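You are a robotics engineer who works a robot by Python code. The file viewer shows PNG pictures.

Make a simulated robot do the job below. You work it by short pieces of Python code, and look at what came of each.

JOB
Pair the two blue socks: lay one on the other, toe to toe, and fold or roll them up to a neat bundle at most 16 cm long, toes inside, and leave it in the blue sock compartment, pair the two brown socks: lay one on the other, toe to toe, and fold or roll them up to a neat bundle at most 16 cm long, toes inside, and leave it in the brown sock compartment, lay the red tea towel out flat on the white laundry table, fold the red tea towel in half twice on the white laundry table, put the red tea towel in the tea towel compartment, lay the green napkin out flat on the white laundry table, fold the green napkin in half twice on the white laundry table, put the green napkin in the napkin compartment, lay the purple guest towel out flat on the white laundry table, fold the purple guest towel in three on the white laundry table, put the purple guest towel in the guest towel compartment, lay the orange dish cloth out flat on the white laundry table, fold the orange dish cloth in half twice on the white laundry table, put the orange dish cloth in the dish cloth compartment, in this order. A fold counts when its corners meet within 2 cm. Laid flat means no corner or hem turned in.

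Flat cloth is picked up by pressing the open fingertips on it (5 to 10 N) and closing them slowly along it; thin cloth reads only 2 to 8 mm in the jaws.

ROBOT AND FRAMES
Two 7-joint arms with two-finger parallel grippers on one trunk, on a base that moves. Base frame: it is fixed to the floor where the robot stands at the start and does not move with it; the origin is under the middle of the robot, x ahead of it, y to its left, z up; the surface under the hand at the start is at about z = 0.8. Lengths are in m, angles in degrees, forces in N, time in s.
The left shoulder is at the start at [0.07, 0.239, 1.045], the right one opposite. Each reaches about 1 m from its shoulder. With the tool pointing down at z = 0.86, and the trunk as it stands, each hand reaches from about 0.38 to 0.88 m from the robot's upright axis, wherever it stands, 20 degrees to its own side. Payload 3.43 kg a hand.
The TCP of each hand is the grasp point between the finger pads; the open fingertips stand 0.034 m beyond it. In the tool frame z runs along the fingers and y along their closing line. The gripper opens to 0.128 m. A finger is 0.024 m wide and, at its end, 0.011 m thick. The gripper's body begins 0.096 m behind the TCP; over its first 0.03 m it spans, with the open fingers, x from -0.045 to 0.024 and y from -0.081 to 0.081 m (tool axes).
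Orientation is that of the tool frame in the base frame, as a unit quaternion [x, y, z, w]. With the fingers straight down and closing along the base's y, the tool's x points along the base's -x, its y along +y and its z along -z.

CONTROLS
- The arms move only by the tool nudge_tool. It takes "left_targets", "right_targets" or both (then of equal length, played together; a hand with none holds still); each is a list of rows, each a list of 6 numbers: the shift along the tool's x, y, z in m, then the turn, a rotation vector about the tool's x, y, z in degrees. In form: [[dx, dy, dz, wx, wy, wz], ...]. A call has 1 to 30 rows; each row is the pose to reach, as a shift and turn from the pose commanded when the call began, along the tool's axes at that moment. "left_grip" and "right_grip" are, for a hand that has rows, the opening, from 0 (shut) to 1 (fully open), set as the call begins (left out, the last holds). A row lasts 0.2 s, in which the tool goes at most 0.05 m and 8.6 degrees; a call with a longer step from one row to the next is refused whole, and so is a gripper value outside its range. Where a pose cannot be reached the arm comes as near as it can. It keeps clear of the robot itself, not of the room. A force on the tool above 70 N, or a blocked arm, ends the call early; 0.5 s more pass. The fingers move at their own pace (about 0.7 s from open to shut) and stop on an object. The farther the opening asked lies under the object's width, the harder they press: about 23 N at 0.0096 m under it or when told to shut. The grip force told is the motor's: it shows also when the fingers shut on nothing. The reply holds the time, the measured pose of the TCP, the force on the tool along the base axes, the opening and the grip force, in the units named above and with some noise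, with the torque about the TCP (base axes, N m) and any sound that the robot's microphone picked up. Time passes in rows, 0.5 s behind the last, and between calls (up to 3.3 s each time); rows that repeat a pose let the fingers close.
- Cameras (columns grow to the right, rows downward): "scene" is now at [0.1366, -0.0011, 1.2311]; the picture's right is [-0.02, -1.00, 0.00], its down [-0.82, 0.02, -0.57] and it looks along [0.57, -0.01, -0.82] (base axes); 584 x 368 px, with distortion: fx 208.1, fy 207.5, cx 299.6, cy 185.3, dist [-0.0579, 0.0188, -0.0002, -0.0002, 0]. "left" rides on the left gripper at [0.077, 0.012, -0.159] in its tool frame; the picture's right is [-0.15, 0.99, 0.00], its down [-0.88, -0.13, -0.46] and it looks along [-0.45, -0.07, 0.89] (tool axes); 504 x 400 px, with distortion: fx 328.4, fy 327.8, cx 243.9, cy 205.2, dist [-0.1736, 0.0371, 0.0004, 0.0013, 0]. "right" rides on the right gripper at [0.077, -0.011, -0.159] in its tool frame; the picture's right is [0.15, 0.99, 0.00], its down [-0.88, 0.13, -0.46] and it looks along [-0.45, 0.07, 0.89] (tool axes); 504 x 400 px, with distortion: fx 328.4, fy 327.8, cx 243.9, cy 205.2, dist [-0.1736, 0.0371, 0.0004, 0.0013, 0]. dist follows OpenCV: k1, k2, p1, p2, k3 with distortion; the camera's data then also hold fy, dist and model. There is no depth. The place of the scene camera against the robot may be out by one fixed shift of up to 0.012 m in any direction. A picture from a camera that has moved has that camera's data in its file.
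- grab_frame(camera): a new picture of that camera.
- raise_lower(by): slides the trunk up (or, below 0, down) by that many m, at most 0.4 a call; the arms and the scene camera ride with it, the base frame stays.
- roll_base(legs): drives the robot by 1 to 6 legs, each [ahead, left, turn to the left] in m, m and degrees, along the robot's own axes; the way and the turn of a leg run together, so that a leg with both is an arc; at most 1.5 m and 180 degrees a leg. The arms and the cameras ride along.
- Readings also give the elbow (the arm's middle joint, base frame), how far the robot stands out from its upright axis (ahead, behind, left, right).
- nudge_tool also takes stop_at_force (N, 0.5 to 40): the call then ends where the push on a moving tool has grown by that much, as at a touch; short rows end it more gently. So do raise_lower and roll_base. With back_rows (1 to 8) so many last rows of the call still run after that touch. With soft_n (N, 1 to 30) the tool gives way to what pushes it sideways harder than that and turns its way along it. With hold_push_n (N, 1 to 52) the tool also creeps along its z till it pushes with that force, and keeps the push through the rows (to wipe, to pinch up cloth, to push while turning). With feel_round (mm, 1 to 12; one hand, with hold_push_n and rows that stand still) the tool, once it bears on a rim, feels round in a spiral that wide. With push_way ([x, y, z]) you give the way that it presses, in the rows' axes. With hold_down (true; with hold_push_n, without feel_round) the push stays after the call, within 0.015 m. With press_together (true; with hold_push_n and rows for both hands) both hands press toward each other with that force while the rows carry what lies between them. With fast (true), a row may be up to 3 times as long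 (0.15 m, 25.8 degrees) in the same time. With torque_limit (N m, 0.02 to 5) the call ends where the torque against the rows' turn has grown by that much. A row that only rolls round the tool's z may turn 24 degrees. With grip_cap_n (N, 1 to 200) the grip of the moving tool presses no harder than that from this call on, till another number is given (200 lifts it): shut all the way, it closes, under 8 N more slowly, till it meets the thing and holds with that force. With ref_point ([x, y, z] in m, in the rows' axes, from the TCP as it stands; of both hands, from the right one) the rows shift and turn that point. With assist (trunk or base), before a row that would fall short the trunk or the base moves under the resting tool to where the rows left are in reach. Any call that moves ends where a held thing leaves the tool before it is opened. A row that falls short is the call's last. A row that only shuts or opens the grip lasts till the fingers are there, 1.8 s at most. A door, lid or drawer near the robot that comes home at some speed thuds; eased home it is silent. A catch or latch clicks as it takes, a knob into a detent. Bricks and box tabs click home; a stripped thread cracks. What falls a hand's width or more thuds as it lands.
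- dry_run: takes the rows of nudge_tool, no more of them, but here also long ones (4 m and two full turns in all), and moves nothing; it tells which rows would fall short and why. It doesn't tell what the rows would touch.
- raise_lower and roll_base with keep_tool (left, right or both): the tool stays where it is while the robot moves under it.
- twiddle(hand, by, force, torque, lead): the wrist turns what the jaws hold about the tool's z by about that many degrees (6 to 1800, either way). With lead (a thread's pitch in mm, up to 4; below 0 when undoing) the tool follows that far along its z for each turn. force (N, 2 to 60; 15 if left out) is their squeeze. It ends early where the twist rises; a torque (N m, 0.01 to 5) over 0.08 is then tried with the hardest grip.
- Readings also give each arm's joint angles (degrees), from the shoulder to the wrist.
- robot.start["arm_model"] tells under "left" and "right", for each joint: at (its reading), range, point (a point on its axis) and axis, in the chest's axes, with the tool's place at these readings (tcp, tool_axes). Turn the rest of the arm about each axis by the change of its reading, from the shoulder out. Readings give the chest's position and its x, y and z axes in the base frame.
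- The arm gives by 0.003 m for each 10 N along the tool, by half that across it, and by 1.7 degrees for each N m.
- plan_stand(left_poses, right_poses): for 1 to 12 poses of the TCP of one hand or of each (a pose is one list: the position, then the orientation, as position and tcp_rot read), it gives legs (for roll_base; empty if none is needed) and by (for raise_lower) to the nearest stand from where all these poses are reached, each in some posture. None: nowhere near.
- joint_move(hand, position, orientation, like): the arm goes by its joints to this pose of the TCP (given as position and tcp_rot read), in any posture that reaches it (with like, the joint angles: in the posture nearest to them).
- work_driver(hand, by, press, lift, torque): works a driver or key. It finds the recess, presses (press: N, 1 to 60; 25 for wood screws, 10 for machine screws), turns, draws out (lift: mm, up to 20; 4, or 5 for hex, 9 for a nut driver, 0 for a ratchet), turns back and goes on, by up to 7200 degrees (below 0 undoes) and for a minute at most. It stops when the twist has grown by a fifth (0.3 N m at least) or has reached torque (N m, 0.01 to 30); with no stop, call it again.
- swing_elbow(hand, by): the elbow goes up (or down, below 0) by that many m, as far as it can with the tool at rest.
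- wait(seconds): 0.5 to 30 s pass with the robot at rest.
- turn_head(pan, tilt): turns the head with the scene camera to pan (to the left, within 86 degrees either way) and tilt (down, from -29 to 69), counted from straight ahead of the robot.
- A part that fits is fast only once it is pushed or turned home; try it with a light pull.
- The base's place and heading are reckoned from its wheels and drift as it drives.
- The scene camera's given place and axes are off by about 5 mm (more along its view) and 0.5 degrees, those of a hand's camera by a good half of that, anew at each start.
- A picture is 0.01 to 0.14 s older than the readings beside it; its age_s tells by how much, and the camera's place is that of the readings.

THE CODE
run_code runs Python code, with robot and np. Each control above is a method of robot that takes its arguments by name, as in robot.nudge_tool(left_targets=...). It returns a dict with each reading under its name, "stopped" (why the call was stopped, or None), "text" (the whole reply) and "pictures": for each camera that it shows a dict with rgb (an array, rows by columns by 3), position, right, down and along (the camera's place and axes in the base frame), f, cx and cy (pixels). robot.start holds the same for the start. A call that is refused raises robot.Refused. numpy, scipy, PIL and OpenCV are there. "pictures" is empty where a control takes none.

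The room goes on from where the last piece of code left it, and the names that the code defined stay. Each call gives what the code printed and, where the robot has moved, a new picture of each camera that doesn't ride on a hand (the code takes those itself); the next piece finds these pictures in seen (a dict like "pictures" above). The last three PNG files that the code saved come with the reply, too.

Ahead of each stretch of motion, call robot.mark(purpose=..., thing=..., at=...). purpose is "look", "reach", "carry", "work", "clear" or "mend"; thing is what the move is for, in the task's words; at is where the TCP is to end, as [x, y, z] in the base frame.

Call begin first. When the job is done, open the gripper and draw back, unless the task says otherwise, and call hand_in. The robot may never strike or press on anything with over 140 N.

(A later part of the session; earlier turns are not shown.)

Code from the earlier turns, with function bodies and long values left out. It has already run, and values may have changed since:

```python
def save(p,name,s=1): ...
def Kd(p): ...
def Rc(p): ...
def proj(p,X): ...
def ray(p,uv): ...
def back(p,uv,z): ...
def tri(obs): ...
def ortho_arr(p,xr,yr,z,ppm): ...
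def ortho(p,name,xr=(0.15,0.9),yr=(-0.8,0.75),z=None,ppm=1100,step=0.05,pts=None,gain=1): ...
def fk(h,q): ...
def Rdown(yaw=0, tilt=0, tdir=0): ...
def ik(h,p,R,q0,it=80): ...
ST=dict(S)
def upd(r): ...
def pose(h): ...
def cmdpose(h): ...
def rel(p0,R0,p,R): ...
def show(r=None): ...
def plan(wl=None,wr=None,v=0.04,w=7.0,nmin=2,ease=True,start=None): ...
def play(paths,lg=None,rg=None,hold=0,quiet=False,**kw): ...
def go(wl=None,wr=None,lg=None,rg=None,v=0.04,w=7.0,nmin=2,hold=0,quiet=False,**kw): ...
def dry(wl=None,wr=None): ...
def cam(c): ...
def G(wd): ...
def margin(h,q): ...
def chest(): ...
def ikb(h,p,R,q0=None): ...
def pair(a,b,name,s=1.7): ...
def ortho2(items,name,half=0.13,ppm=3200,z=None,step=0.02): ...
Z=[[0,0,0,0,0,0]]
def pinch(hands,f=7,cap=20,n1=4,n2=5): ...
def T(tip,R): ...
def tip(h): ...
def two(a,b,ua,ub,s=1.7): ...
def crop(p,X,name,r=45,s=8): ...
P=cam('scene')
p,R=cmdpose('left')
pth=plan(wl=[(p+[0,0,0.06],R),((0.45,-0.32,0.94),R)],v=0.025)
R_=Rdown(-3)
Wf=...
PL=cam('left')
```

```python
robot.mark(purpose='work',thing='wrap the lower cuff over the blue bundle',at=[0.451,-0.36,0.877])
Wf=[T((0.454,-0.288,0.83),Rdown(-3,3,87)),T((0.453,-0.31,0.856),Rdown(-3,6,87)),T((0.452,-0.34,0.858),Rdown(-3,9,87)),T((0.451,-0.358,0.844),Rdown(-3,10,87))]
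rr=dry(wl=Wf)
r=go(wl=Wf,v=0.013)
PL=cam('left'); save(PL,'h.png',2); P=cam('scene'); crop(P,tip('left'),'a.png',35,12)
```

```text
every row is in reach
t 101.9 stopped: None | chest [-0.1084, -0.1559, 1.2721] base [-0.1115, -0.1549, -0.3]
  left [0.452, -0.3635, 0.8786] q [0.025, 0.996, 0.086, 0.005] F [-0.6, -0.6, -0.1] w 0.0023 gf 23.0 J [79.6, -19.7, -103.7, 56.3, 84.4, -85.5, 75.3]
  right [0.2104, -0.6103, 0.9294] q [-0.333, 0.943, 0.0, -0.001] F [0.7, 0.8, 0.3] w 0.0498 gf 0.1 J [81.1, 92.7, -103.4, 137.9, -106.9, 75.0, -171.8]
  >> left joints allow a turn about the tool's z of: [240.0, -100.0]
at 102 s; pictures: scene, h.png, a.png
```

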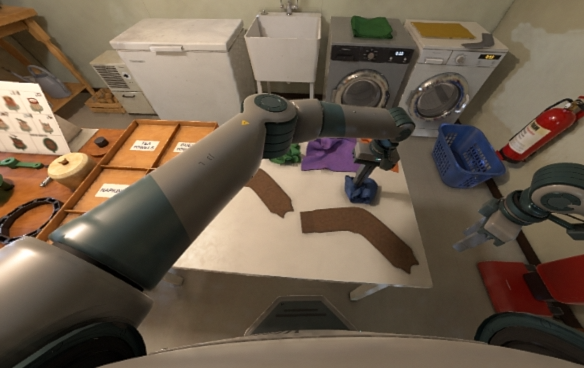

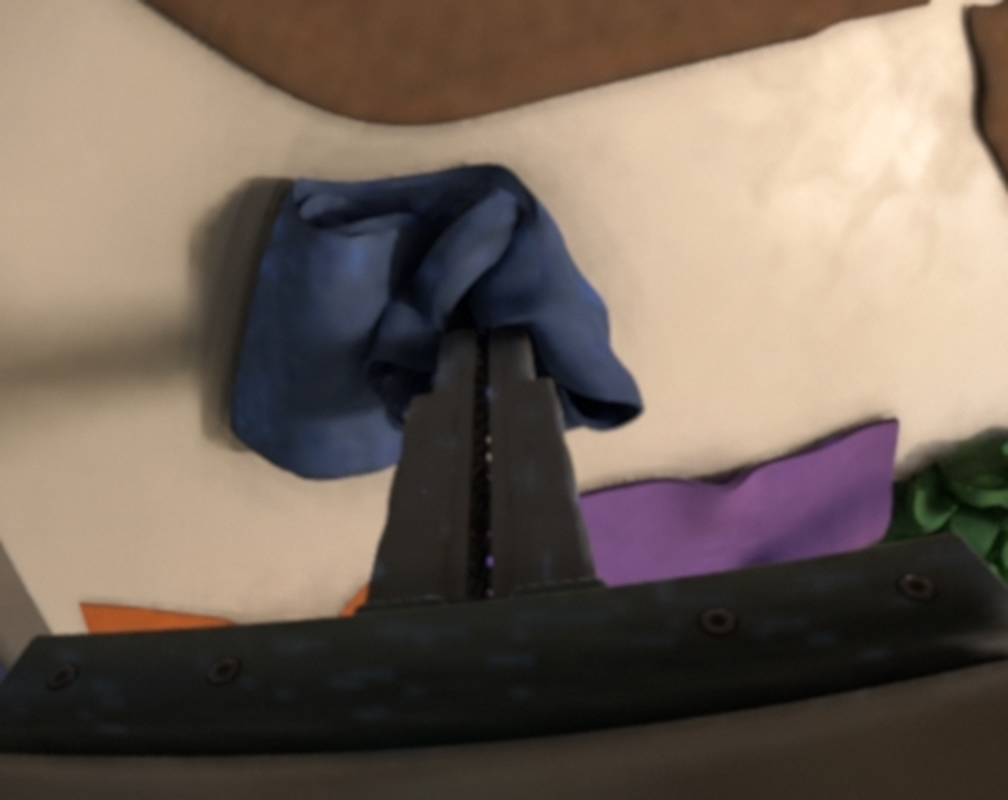

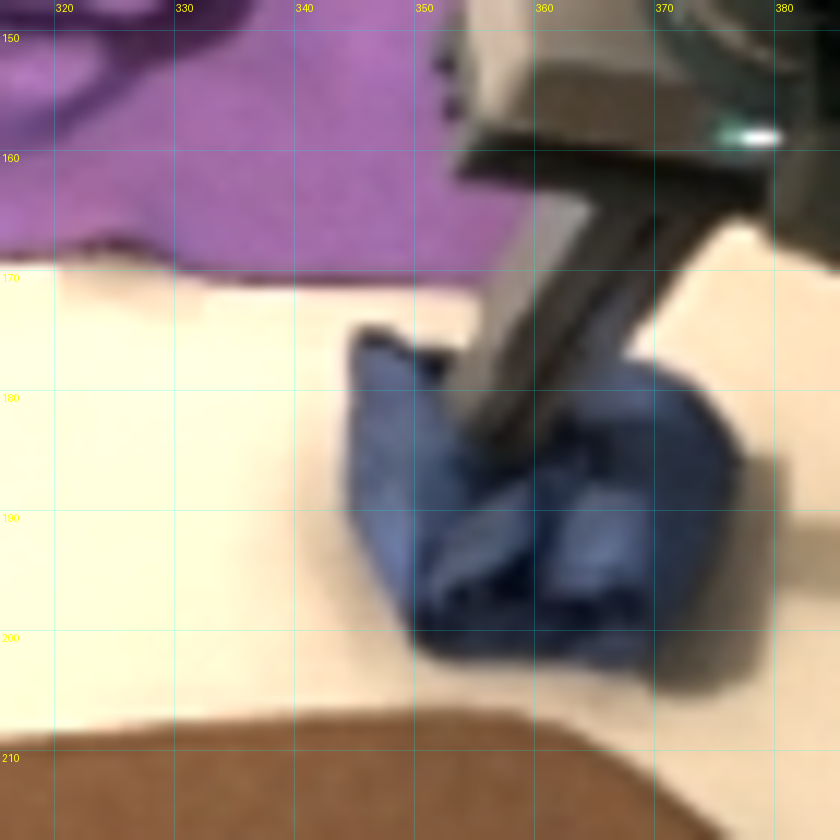

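```python
robot.mark(purpose='clear',thing='blue sock bundle',at=[0.45,-0.375,0.93])
p,R=cmdpose('left')
pth=plan(wl=[T((0.451,-0.374,0.848),Rdown(-3,4,87)),T((0.449,-0.378,0.895),Rdown(-8))],v=0.015); pth['left']=[(p,R)]*1+pth['left']
r=play(pth,lg=G(0.018))
PL=cam('left'); save(PL,'h.png',2); P=cam('scene'); crop(P,(0.45,-0.39,0.82),'a.png',35,12); ortho2([(PL,(0.451,-0.385))],'o.png',z=0.82)
```

```text
t 104.0 stopped: None | chest [-0.1083, -0.1558, 1.272] base [-0.1115, -0.1549, -0.3]
  left [0.447, -0.3802, 0.9274] q [0.071, 0.997, 0.001, -0.002] F [0.5, 0.0, 0.7] w 0.0181 gf 0.1 J [82.3, -14.2, -97.1, 65.9, 85.2, -82.2, 72.9]
  right [0.2106, -0.6104, 0.9294] q [-0.333, 0.943, 0.0, 0.0] F [0.0, -0.5, -0.2] w 0.0498 gf 0.1 J [81.1, 92.7, -103.4, 137.9, -106.9, 74.9, -171.9]
  >> left joints allow a turn about the tool's z of: [240.0, -100.0]
at 104 s; pictures: scene, h.png, a.png, o.png
```

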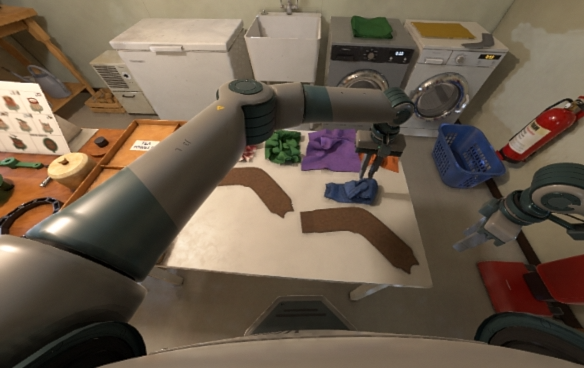

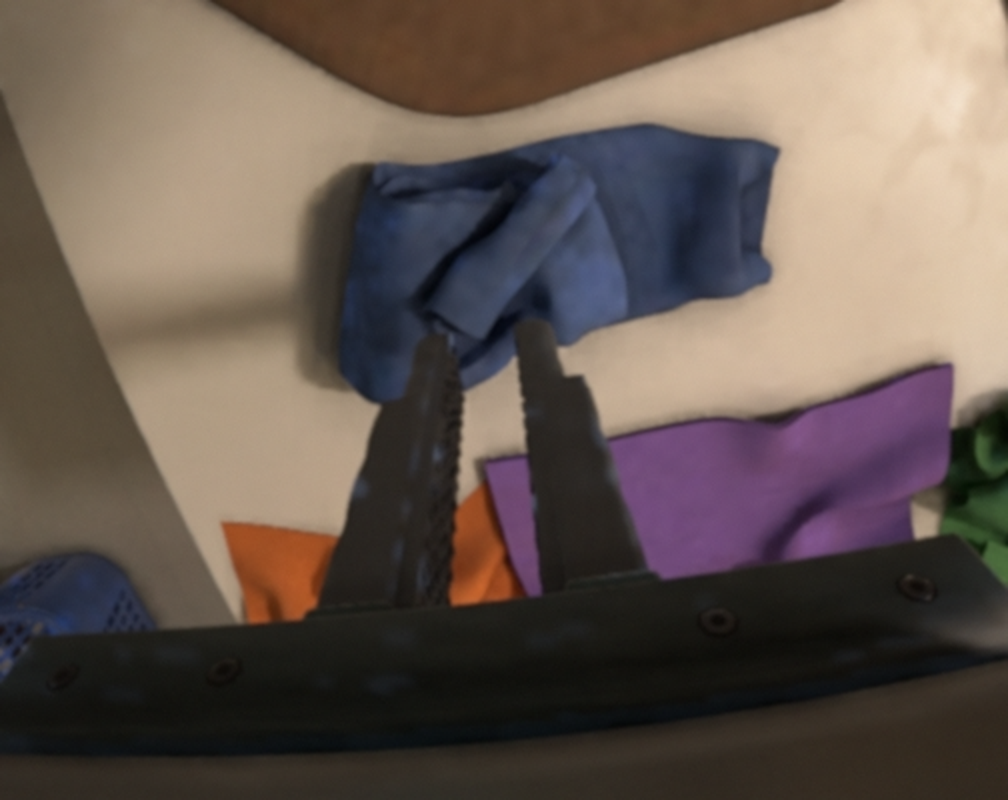

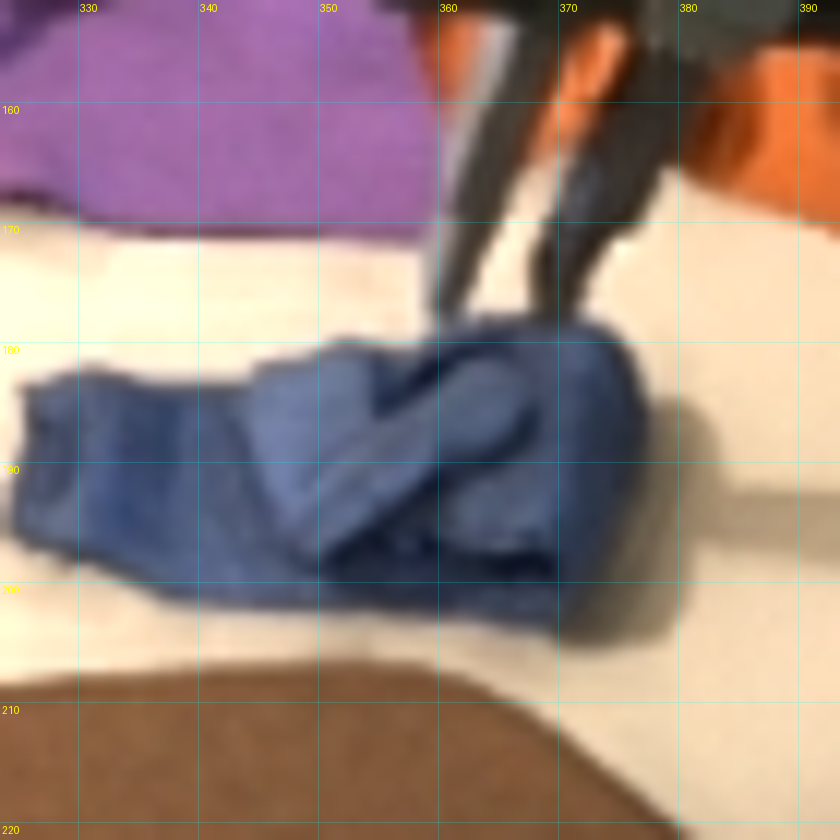

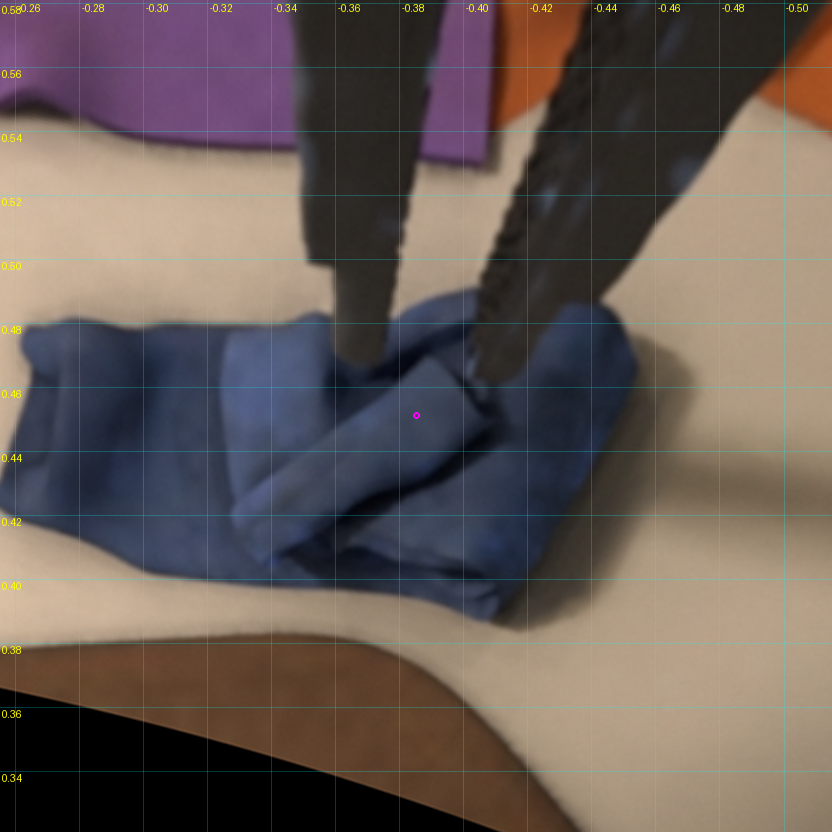

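```python
robot.mark(purpose='mend',thing='blue sock bundle: roll it onto its cuffs',at=[0.44,-0.416,0.845])
R_=Rdown(-20)
r=go(wl=[((0.45,-0.2,0.96),Rdown(-5)),((0.45,0.03,0.96),Rdown(0)),((0.45,0.07,0.96),Rdown(0))],wr=[((0.30,-0.58,0.94),Rdown(20)),((0.42,-0.45,0.93),Rdown(-10)),T((0.44,-0.417,0.87),R_)],rg=G(0.048),v=0.042,w=7.5)
PR=cam('right'); save(PR,'h.png',2); ortho2([(PR,(0.44,-0.416))],'o.png',z=0.82)
```

```text
t 107.9 stopped: None | chest [-0.1066, -0.1539, 1.2662] base [-0.1115, -0.1549, -0.3]
  left [0.4499, 0.0703, 0.9613] q [-0.002, 1.0, 0.0, -0.002] F [0.2, 0.3, -0.1] w 0.0181 gf 0.0 J [89.2, 44.8, -99.9, 111.3, 85.5, -80.4, 67.3]
  right [0.4393, -0.417, 0.9039] q [0.173, 0.985, 0.0, 0.001] F [0.0, -0.3, -0.2] w 0.0481 gf 0.1 J [82.2, 48.7, -99.5, 110.8, -100.8, 77.3, -96.6]
  >> left joints allow a turn about the tool's z of: [240.0, -100.0] / right joints allow a turn about the tool's z of: [270.0, -70.0]
at 108 s; pictures: scene, h.png, o.png
```

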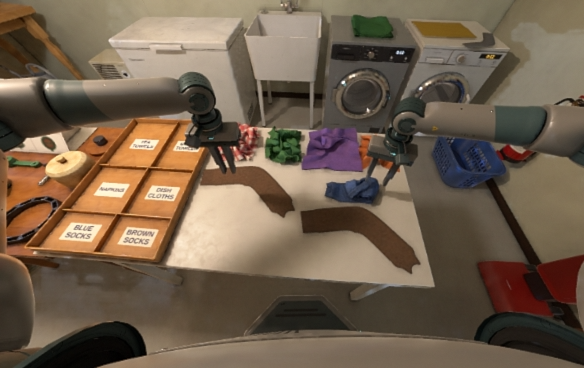

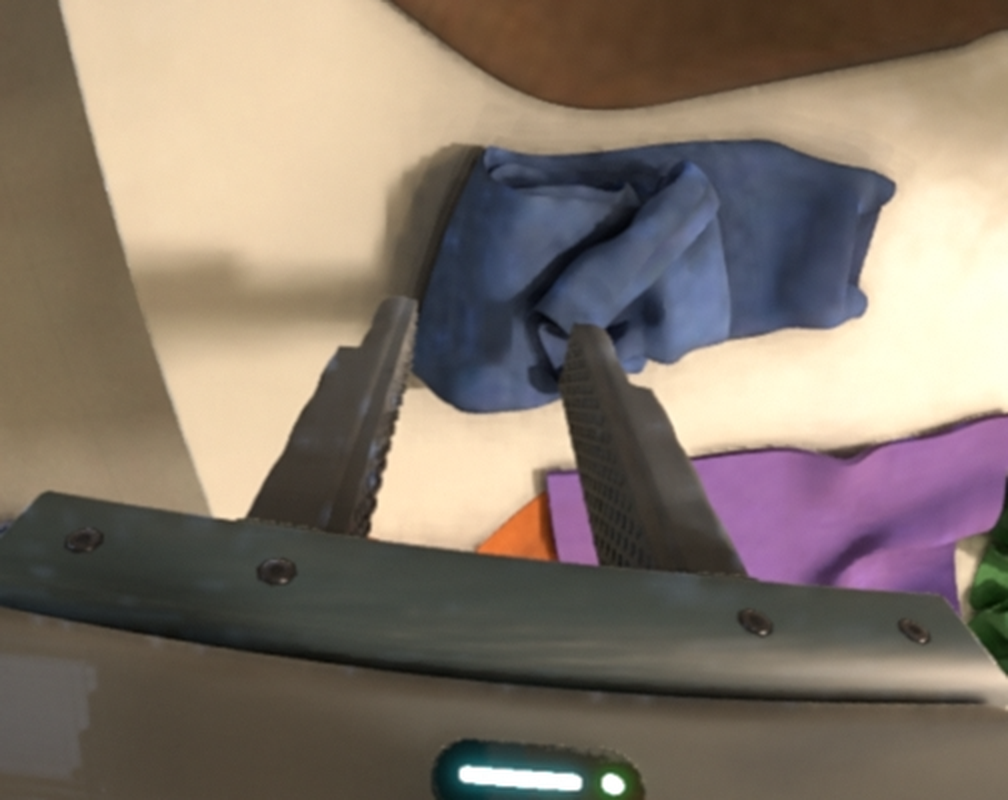

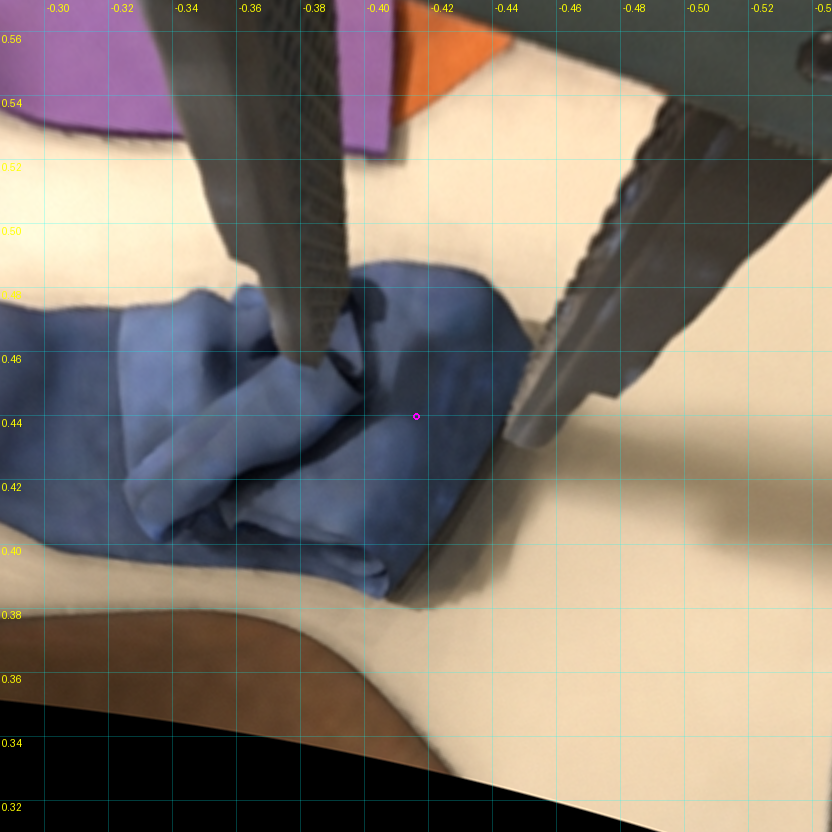

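```python
r=go(wr=[T((0.437,-0.420,0.816),R_)],v=0.02,quiet=True)
pinch(['right'],f=6)
PR=cam('right'); save(PR,'h.png',2)
```

```text
pressed [('right', [0.4368, -0.4192, 0.8525], [1.3, -0.9, 6.7])]
t 112.7 stopped: None | chest [-0.1083, -0.1528, 1.2701] base [-0.1115, -0.1549, -0.3]
  left [0.4497, 0.0704, 0.9613] q [-0.002, 1.0, 0.0, -0.002] F [-0.3, -0.8, 0.2] w 0.0181 gf 0.1 J [89.0, 44.8, -100.0, 111.1, 85.3, -80.3, 67.3]
  right [0.4373, -0.4177, 0.8539] q [0.172, 0.985, -0.002, 0.003] F [-0.7, 0.7, 5.5] w 0.0044 gf 18.7 J [78.1, 47.5, -101.9, 107.9, -105.1, 73.0, -96.9]
  >> right joints allow a turn about the tool's z of: [280.0, -70.0]
at 113 s; pictures: scene, h.png
```

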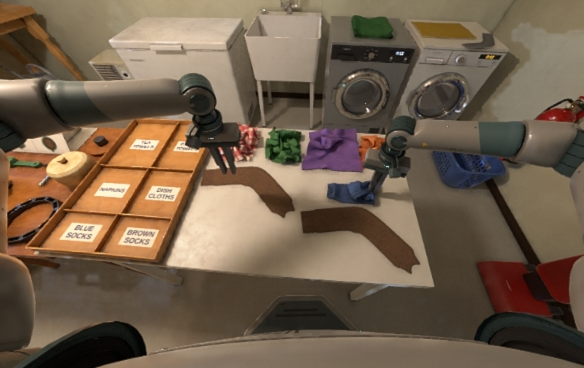

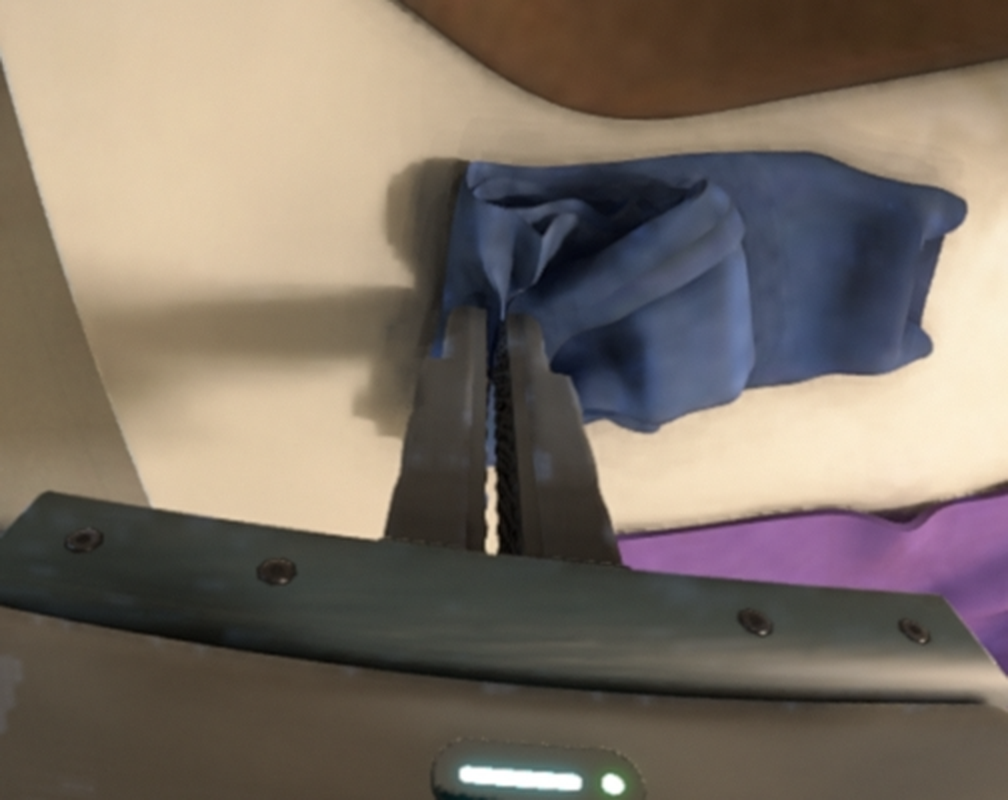

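```python
robot.mark(purpose='work',thing='roll the blue bundle onto its cuffs',at=[0.44,-0.26,0.865])
W=[T((0.438,-0.408,0.85),Rdown(-17,3,268)),T((0.439,-0.38,0.882),Rdown(-10,10,268)),T((0.44,-0.34,0.888),Rdown(-3,18,268))]
r=go(wr=W,v=0.016)
PR=cam('right'); save(PR,'h.png',2); P=cam('scene'); crop(P,(0.44,-0.34,0.83),'a.png',35,12)
```

```text
t 115.4 stopped: None | chest [-0.1072, -0.1528, 1.2687] base [-0.1115, -0.1549, -0.3]
  left [0.4506, 0.071, 0.9621] q [-0.002, 1.0, 0.0, -0.002] F [-0.7, -0.1, 0.2] w 0.0181 gf 0.1 J [89.0, 44.8, -100.0, 111.3, 85.3, -80.3, 67.4]
  right [0.4411, -0.3311, 0.9203] q [0.027, 0.988, -0.153, -0.004] F [0.2, -0.6, -0.2] w 0.0042 gf 17.7 J [86.2, 28.8, -104.2, 106.5, -100.7, 93.0, -97.6]
  >> right joints allow a turn about the tool's z of: [270.0, -70.0]
at 115 s; pictures: scene, h.png, a.png
```

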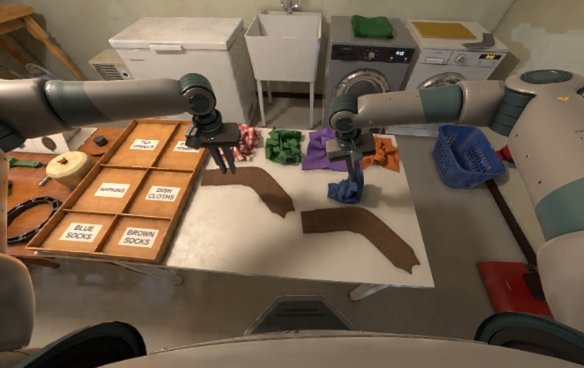

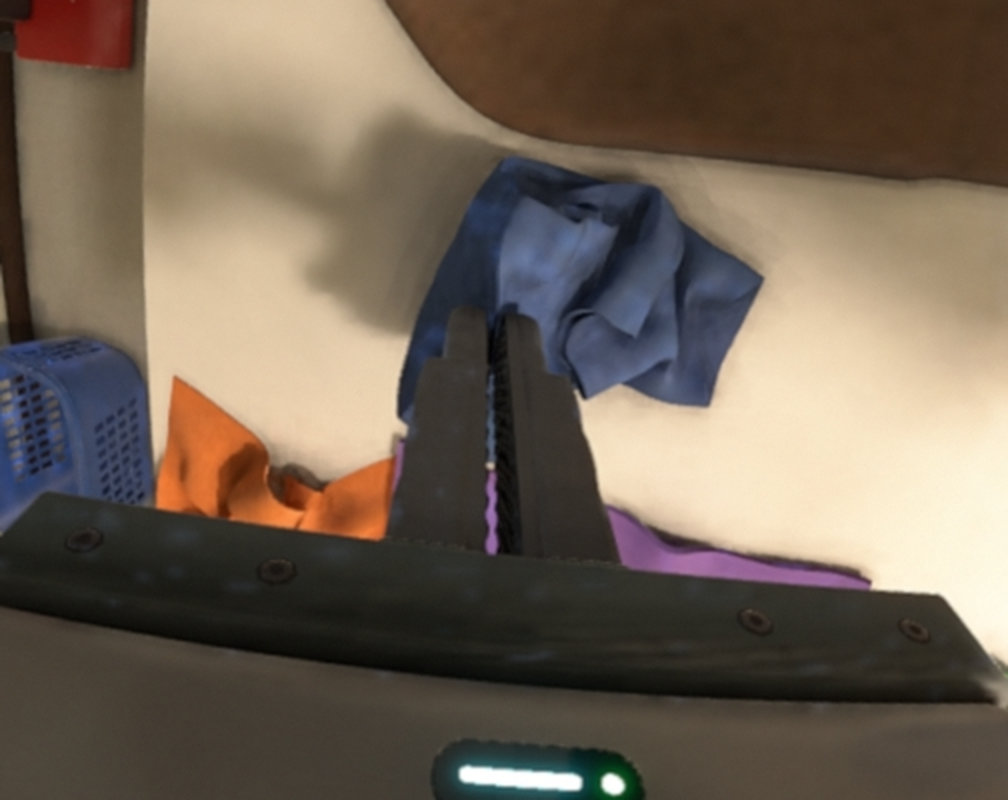

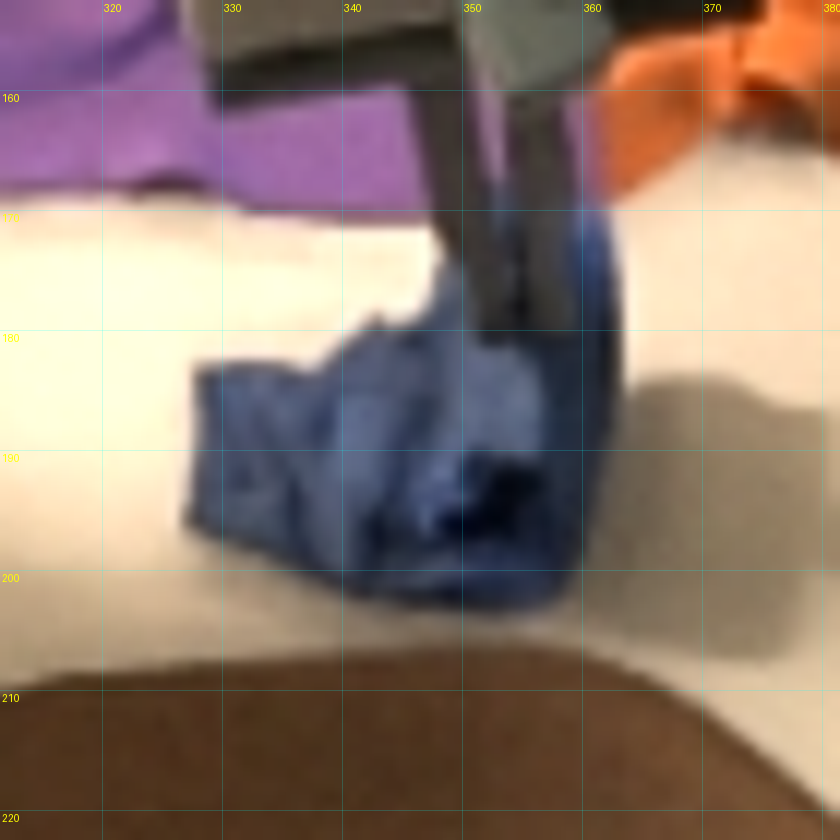

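```python
W=[T((0.441,-0.30,0.876),Rdown(3,27,270)),T((0.442,-0.275,0.852),Rdown(8,35,272)),T((0.442,-0.268,0.838),Rdown(10,38,272))]
rr=dry(wr=W)
r=go(wr=W,v=0.014)
PR=cam('right'); save(PR,'h.png',2); P=cam('scene'); crop(P,(0.44,-0.31,0.83),'a.png',35,12)
```

```text
every row is in reach
t 117.7 stopped: None | chest [-0.107, -0.1516, 1.2656] base [-0.1115, -0.1549, -0.3]
  left [0.4506, 0.0713, 0.9621] q [-0.002, 1.0, -0.001, -0.002] F [-0.9, 0.1, 0.1] w 0.0181 gf 0.0 J [89.3, 44.8, -99.8, 111.4, 85.6, -80.5, 67.5]
  right [0.4393, -0.2472, 0.865] q [-0.083, 0.942, -0.326, -0.016] F [0.4, -0.2, 0.4] w 0.0042 gf 17.2 J [84.5, 4.4, -116.9, 89.1, -99.1, 100.6, -102.3]
  >> right joints allow a turn about the tool's z of: [280.0, -70.0]
at 118 s; pictures: scene, h.png, a.png
```

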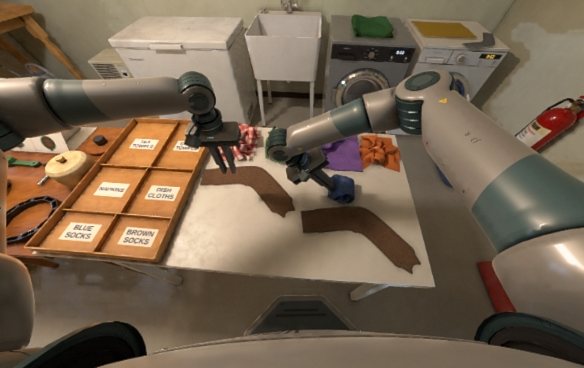

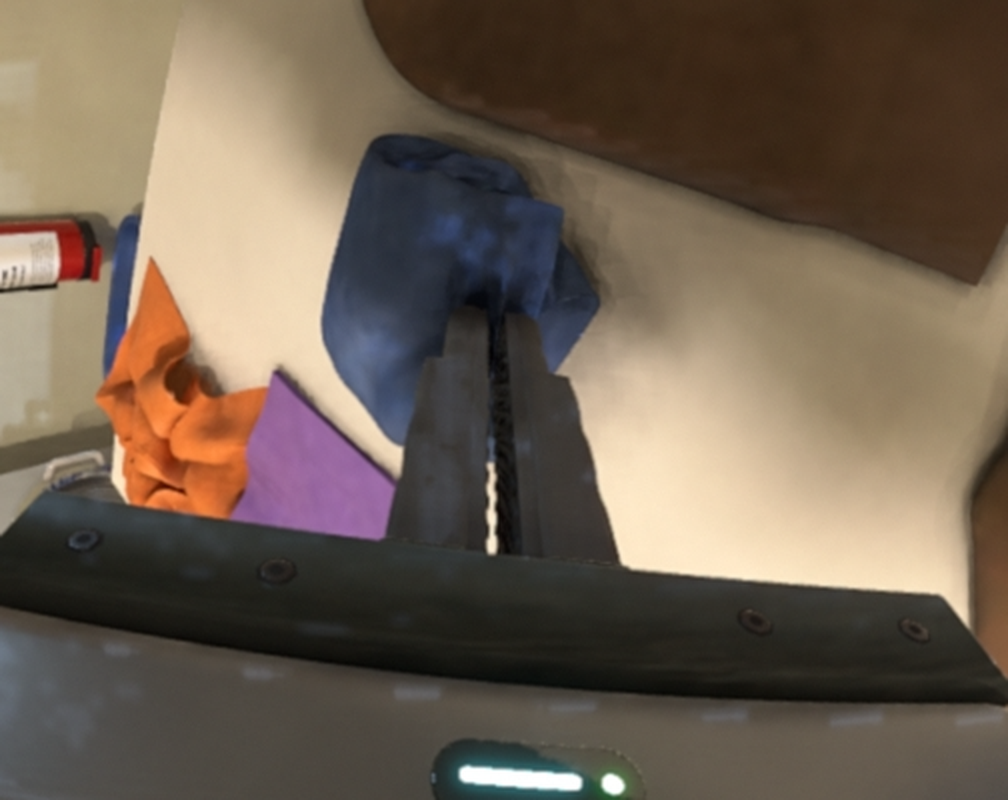

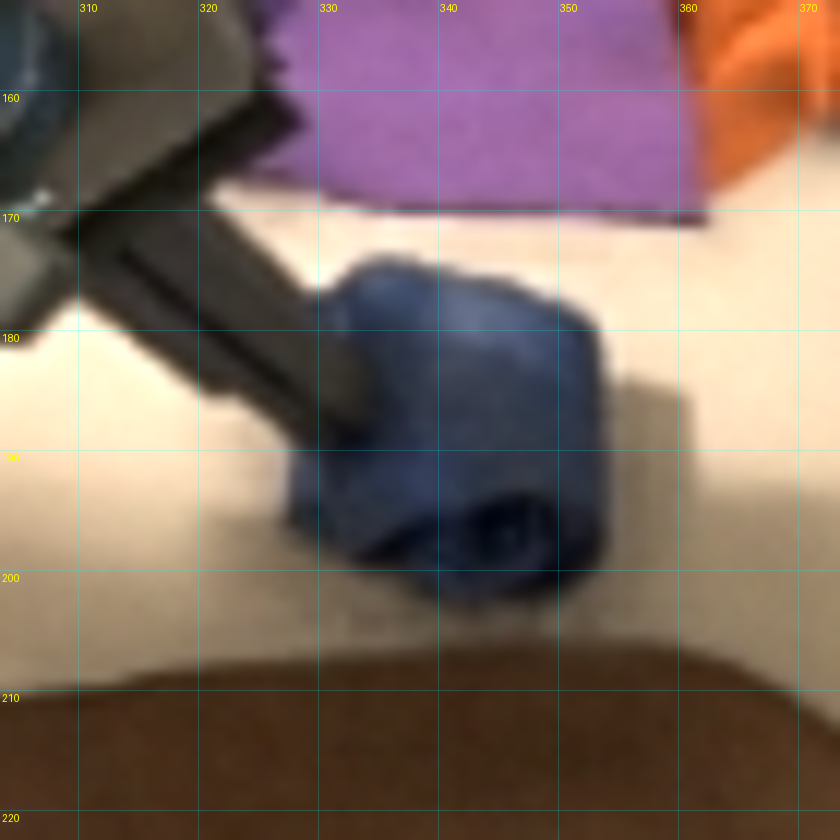

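```python
r=go(wr=[T((0.442,-0.260,0.826),Rdown(10,38,272))],v=0.01,quiet=True)
robot.mark(purpose='clear',thing='blue sock bundle',at=[0.43,-0.29,0.94])
pr,Rr=pose('right')
pth=plan(wr=[(pr-Rr[:,2]*0.04,Rr),((0.435,-0.27,0.945),Rdown(10,10,272))],v=0.022)
pth['right']=[(pr+[0,0,0.003],Rr)]*2+pth['right']
r=play(pth,rg=G(0.035))
PR=cam('right'); save(PR,'h.png',2); ortho2([(PR,(0.44,-0.30))],'o.png',z=0.825); P=cam('scene'); crop(P,(0.44,-0.31,0.83),'a.png',35,12)
```

```text
t 121.4 stopped: None | chest [-0.1069, -0.1521, 1.2655] base [-0.1115, -0.1549, -0.3]
  left [0.4508, 0.0713, 0.9619] q [-0.002, 1.0, 0.0, -0.002] F [-0.6, -0.3, -0.6] w 0.0181 gf 0.1 J [89.3, 44.9, -99.8, 111.3, 85.6, -80.5, 67.4]
  right [0.4355, -0.2703, 0.944] q [-0.09, 0.992, -0.089, -0.006] F [-0.1, 0.0, 0.3] w 0.0351 gf 0.1 J [89.7, 25.5, -103.5, 108.0, -96.3, 87.2, -107.2]
  >> right joints allow a turn about the tool's z of: [280.0, -60.0]
at 121 s; pictures: scene, h.png, o.png, a.png
```

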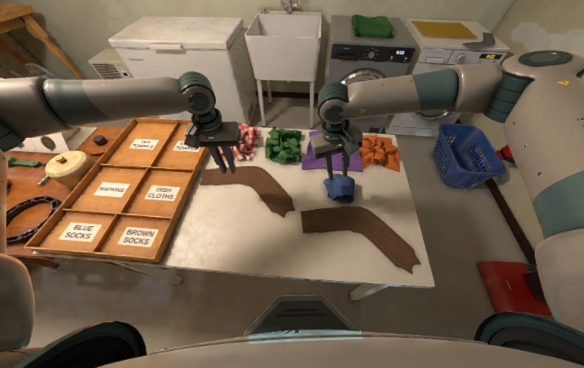

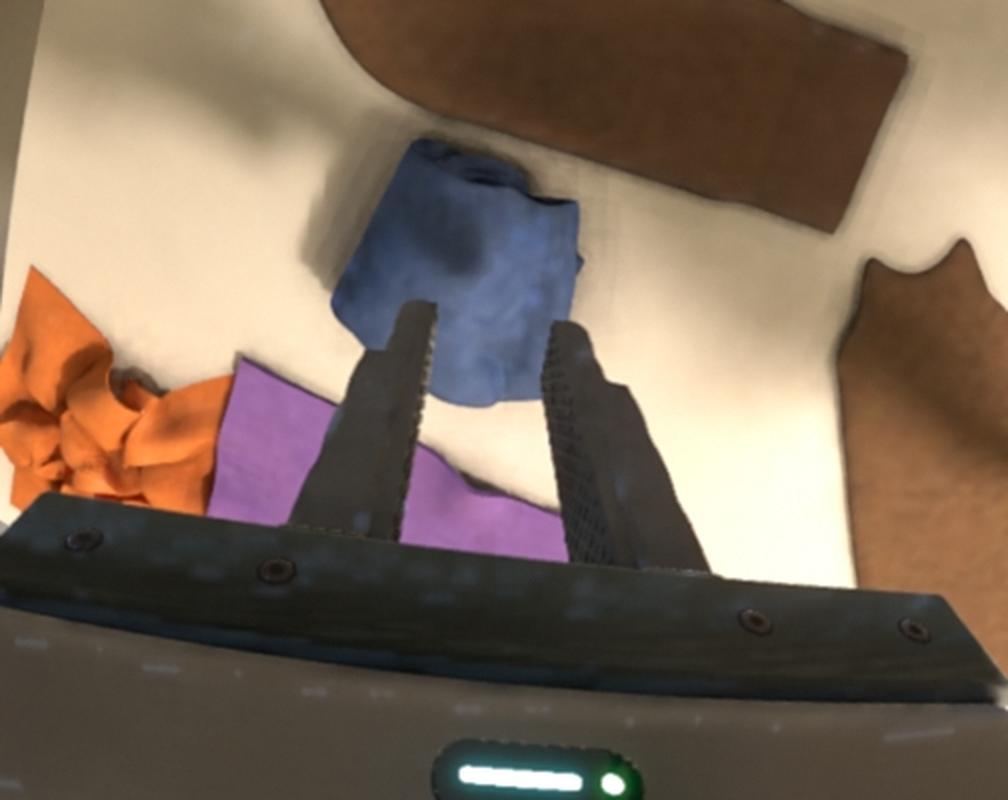

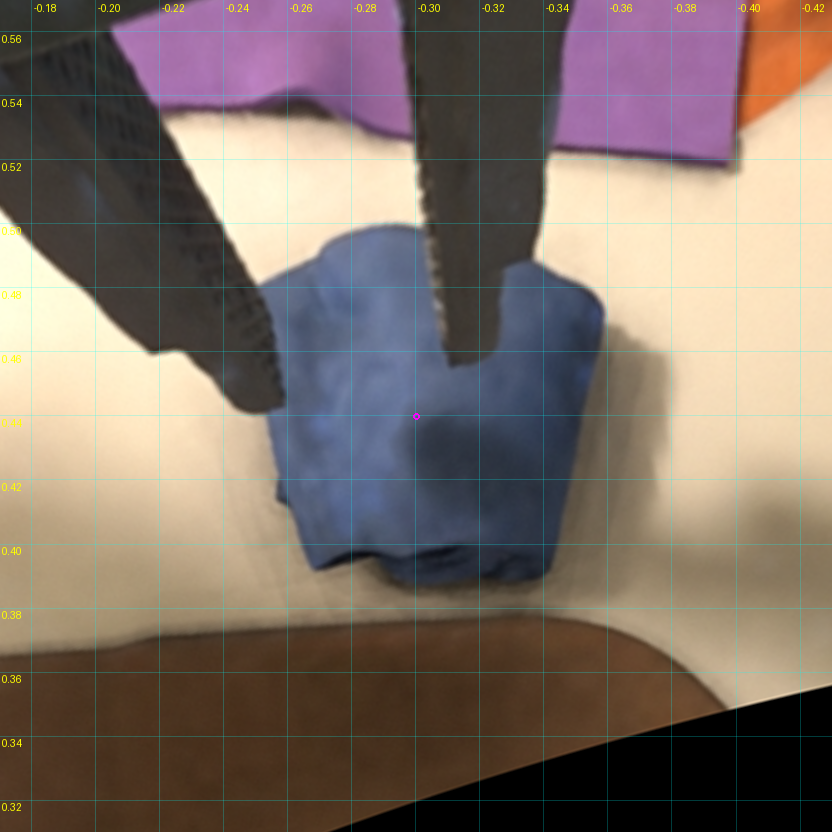

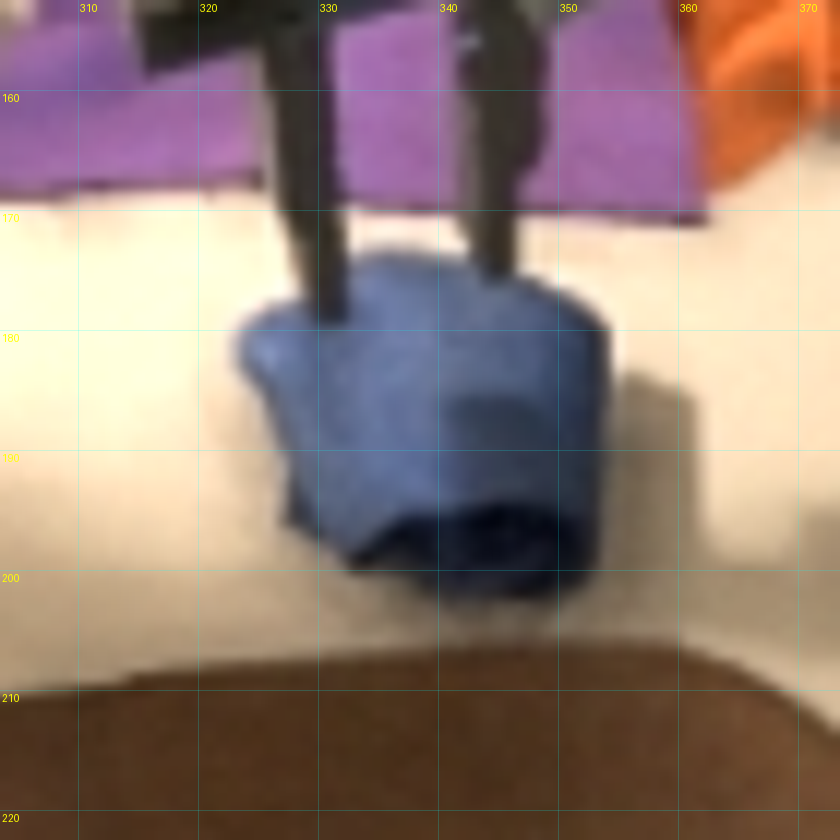

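```python
robot.mark(purpose='reach',thing='blue sock bundle',at=[0.438,-0.304,0.835])
r=go(wl=[((0.45,-0.08,0.96),Rdown(0)),((0.438,-0.304,0.93),Rdown(0))],wr=[((0.37,-0.50,0.96),Rdown(15)),((0.215,-0.61,0.93),Rdown(36))],lg=G(0.122),rg=G(0.05),v=0.042,w=7.5)
PL=cam('left'); save(PL,'h.png',2); ortho2([(PL,(0.438,-0.304))],'o.png',z=0.82)
```

```text
t 125.3 stopped: None | chest [-0.1084, -0.1553, 1.2691] base [-0.1115, -0.1549, -0.3]
  left [0.4357, -0.3035, 0.9288] q [0.001, 1.0, 0.001, 0.001] F [-0.4, 0.5, 0.2] w 0.1223 gf 0.1 J [83.3, -3.0, -97.5, 82.7, 83.9, -82.0, 86.8]
  right [0.2139, -0.6097, 0.9284] q [-0.304, 0.953, 0.004, 0.001] F [0.2, 0.5, 0.8] w 0.05 gf 0.0 J [87.1, 92.8, -108.6, 137.6, -106.1, 75.2, -168.8]
  >> left joints allow a turn about the tool's z of: [250.0, -100.0] / right joints allow a turn about the tool's z of: [340.0, 0.0]
at 125 s; pictures: scene, h.png, o.png
```

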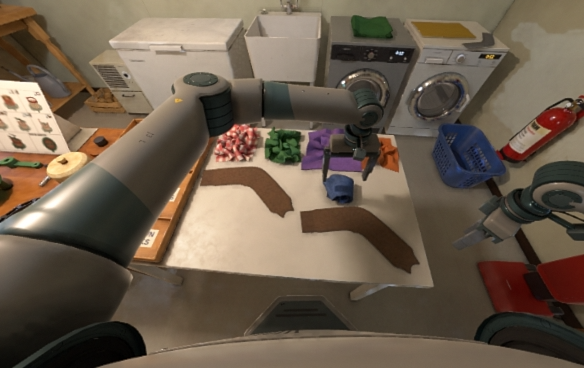

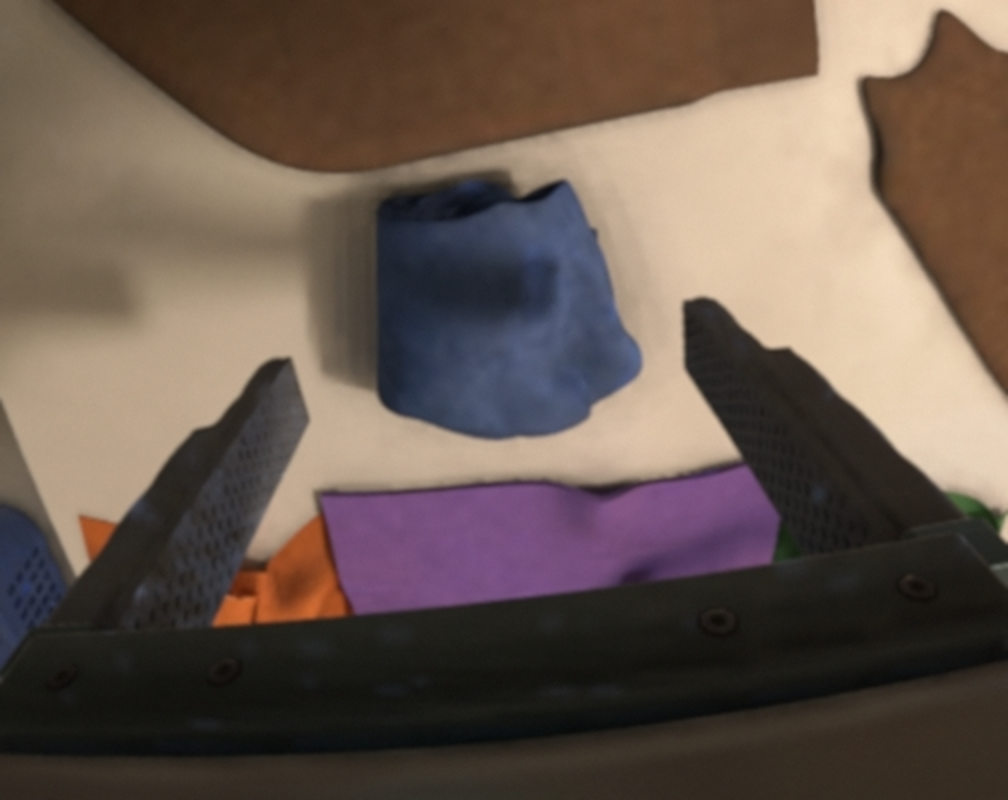

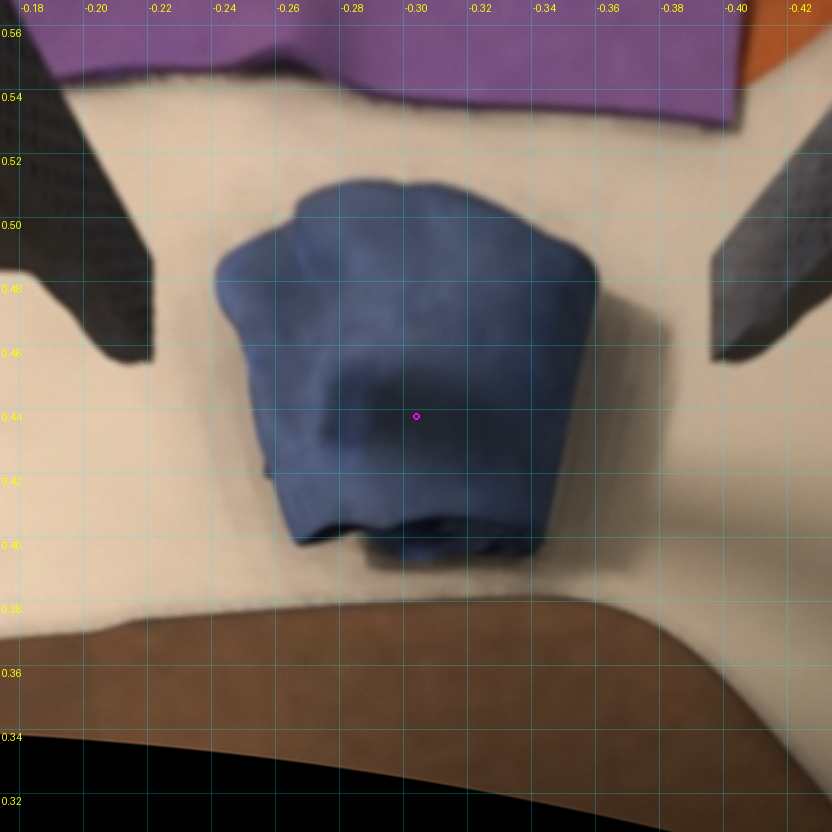

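```python
R_=Rdown(0)
r=go(wl=[T((0.443,-0.303,0.803),R_)],v=0.025,quiet=True)
r=upd(robot.nudge_tool(left_targets=Z*4,hold_push_n=4)); print(ST['left_position'],ST['left_contact_force'])
r=upd(robot.nudge_tool(left_targets=Z*5,hold_push_n=4,left_grip=G(0.028))); show(r)
PL0=cam('left')
robot.mark(purpose='carry',thing='blue sock bundle to the blue sock compartment',at=[0.297,0.58,0.85])
r=go(wl=[T((0.443,-0.303,0.83),R_),T((0.44,-0.29,0.885),R_)],v=0.018)
PL=cam('left'); pair(PL0,PL,'h.png'); P=cam('scene'); crop(P,tip('left'),'a.png',35,12)
```

```text
[0.4432, -0.3043, 0.8343] [-0.7, 1.2, 3.8]
t 131.4 stopped: None | chest [-0.11, -0.155, 1.2701] base [-0.1115, -0.1549, -0.3]
  left [0.442, -0.3048, 0.8344] q [0.001, 1.0, 0.001, 0.0] F [0.6, -0.5, 4.5] w 0.0298 gf 3.4 J [76.2, -4.7, -102.7, 75.0, 79.2, -75.3, 82.8]
  right [0.2137, -0.6097, 0.9284] q [-0.304, 0.953, 0.004, 0.002] F [0.2, -0.2, -0.4] w 0.05 gf 0.1 J [87.0, 92.7, -108.6, 137.6, -106.2, 75.1, -168.8]
  >> left joints allow a turn about the tool's z of: [250.0, -90.0]
t 133.1 stopped: None | chest [-0.1091, -0.1556, 1.27] base [-0.1115, -0.1549, -0.3]
  left [0.4407, -0.2882, 0.9183] q [0.001, 1.0, 0.0, 0.0] F [0.5, 0.0, 0.0] w 0.0295 gf 2.6 J [82.9, -1.0, -98.4, 83.8, 83.6, -80.8, 86.0]
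  right [0.2138, -0.6098, 0.9283] q [-0.304, 0.953, 0.004, 0.002] F [-0.1, 0.1, 0.9] w 0.05 gf 0.0 J [87.0, 92.7, -108.6, 137.6, -106.2, 75.1, -168.8]
  >> left joints allow a turn about the tool's z of: [250.0, -90.0]
at 134 s; pictures: scene, h.png, a.png
```

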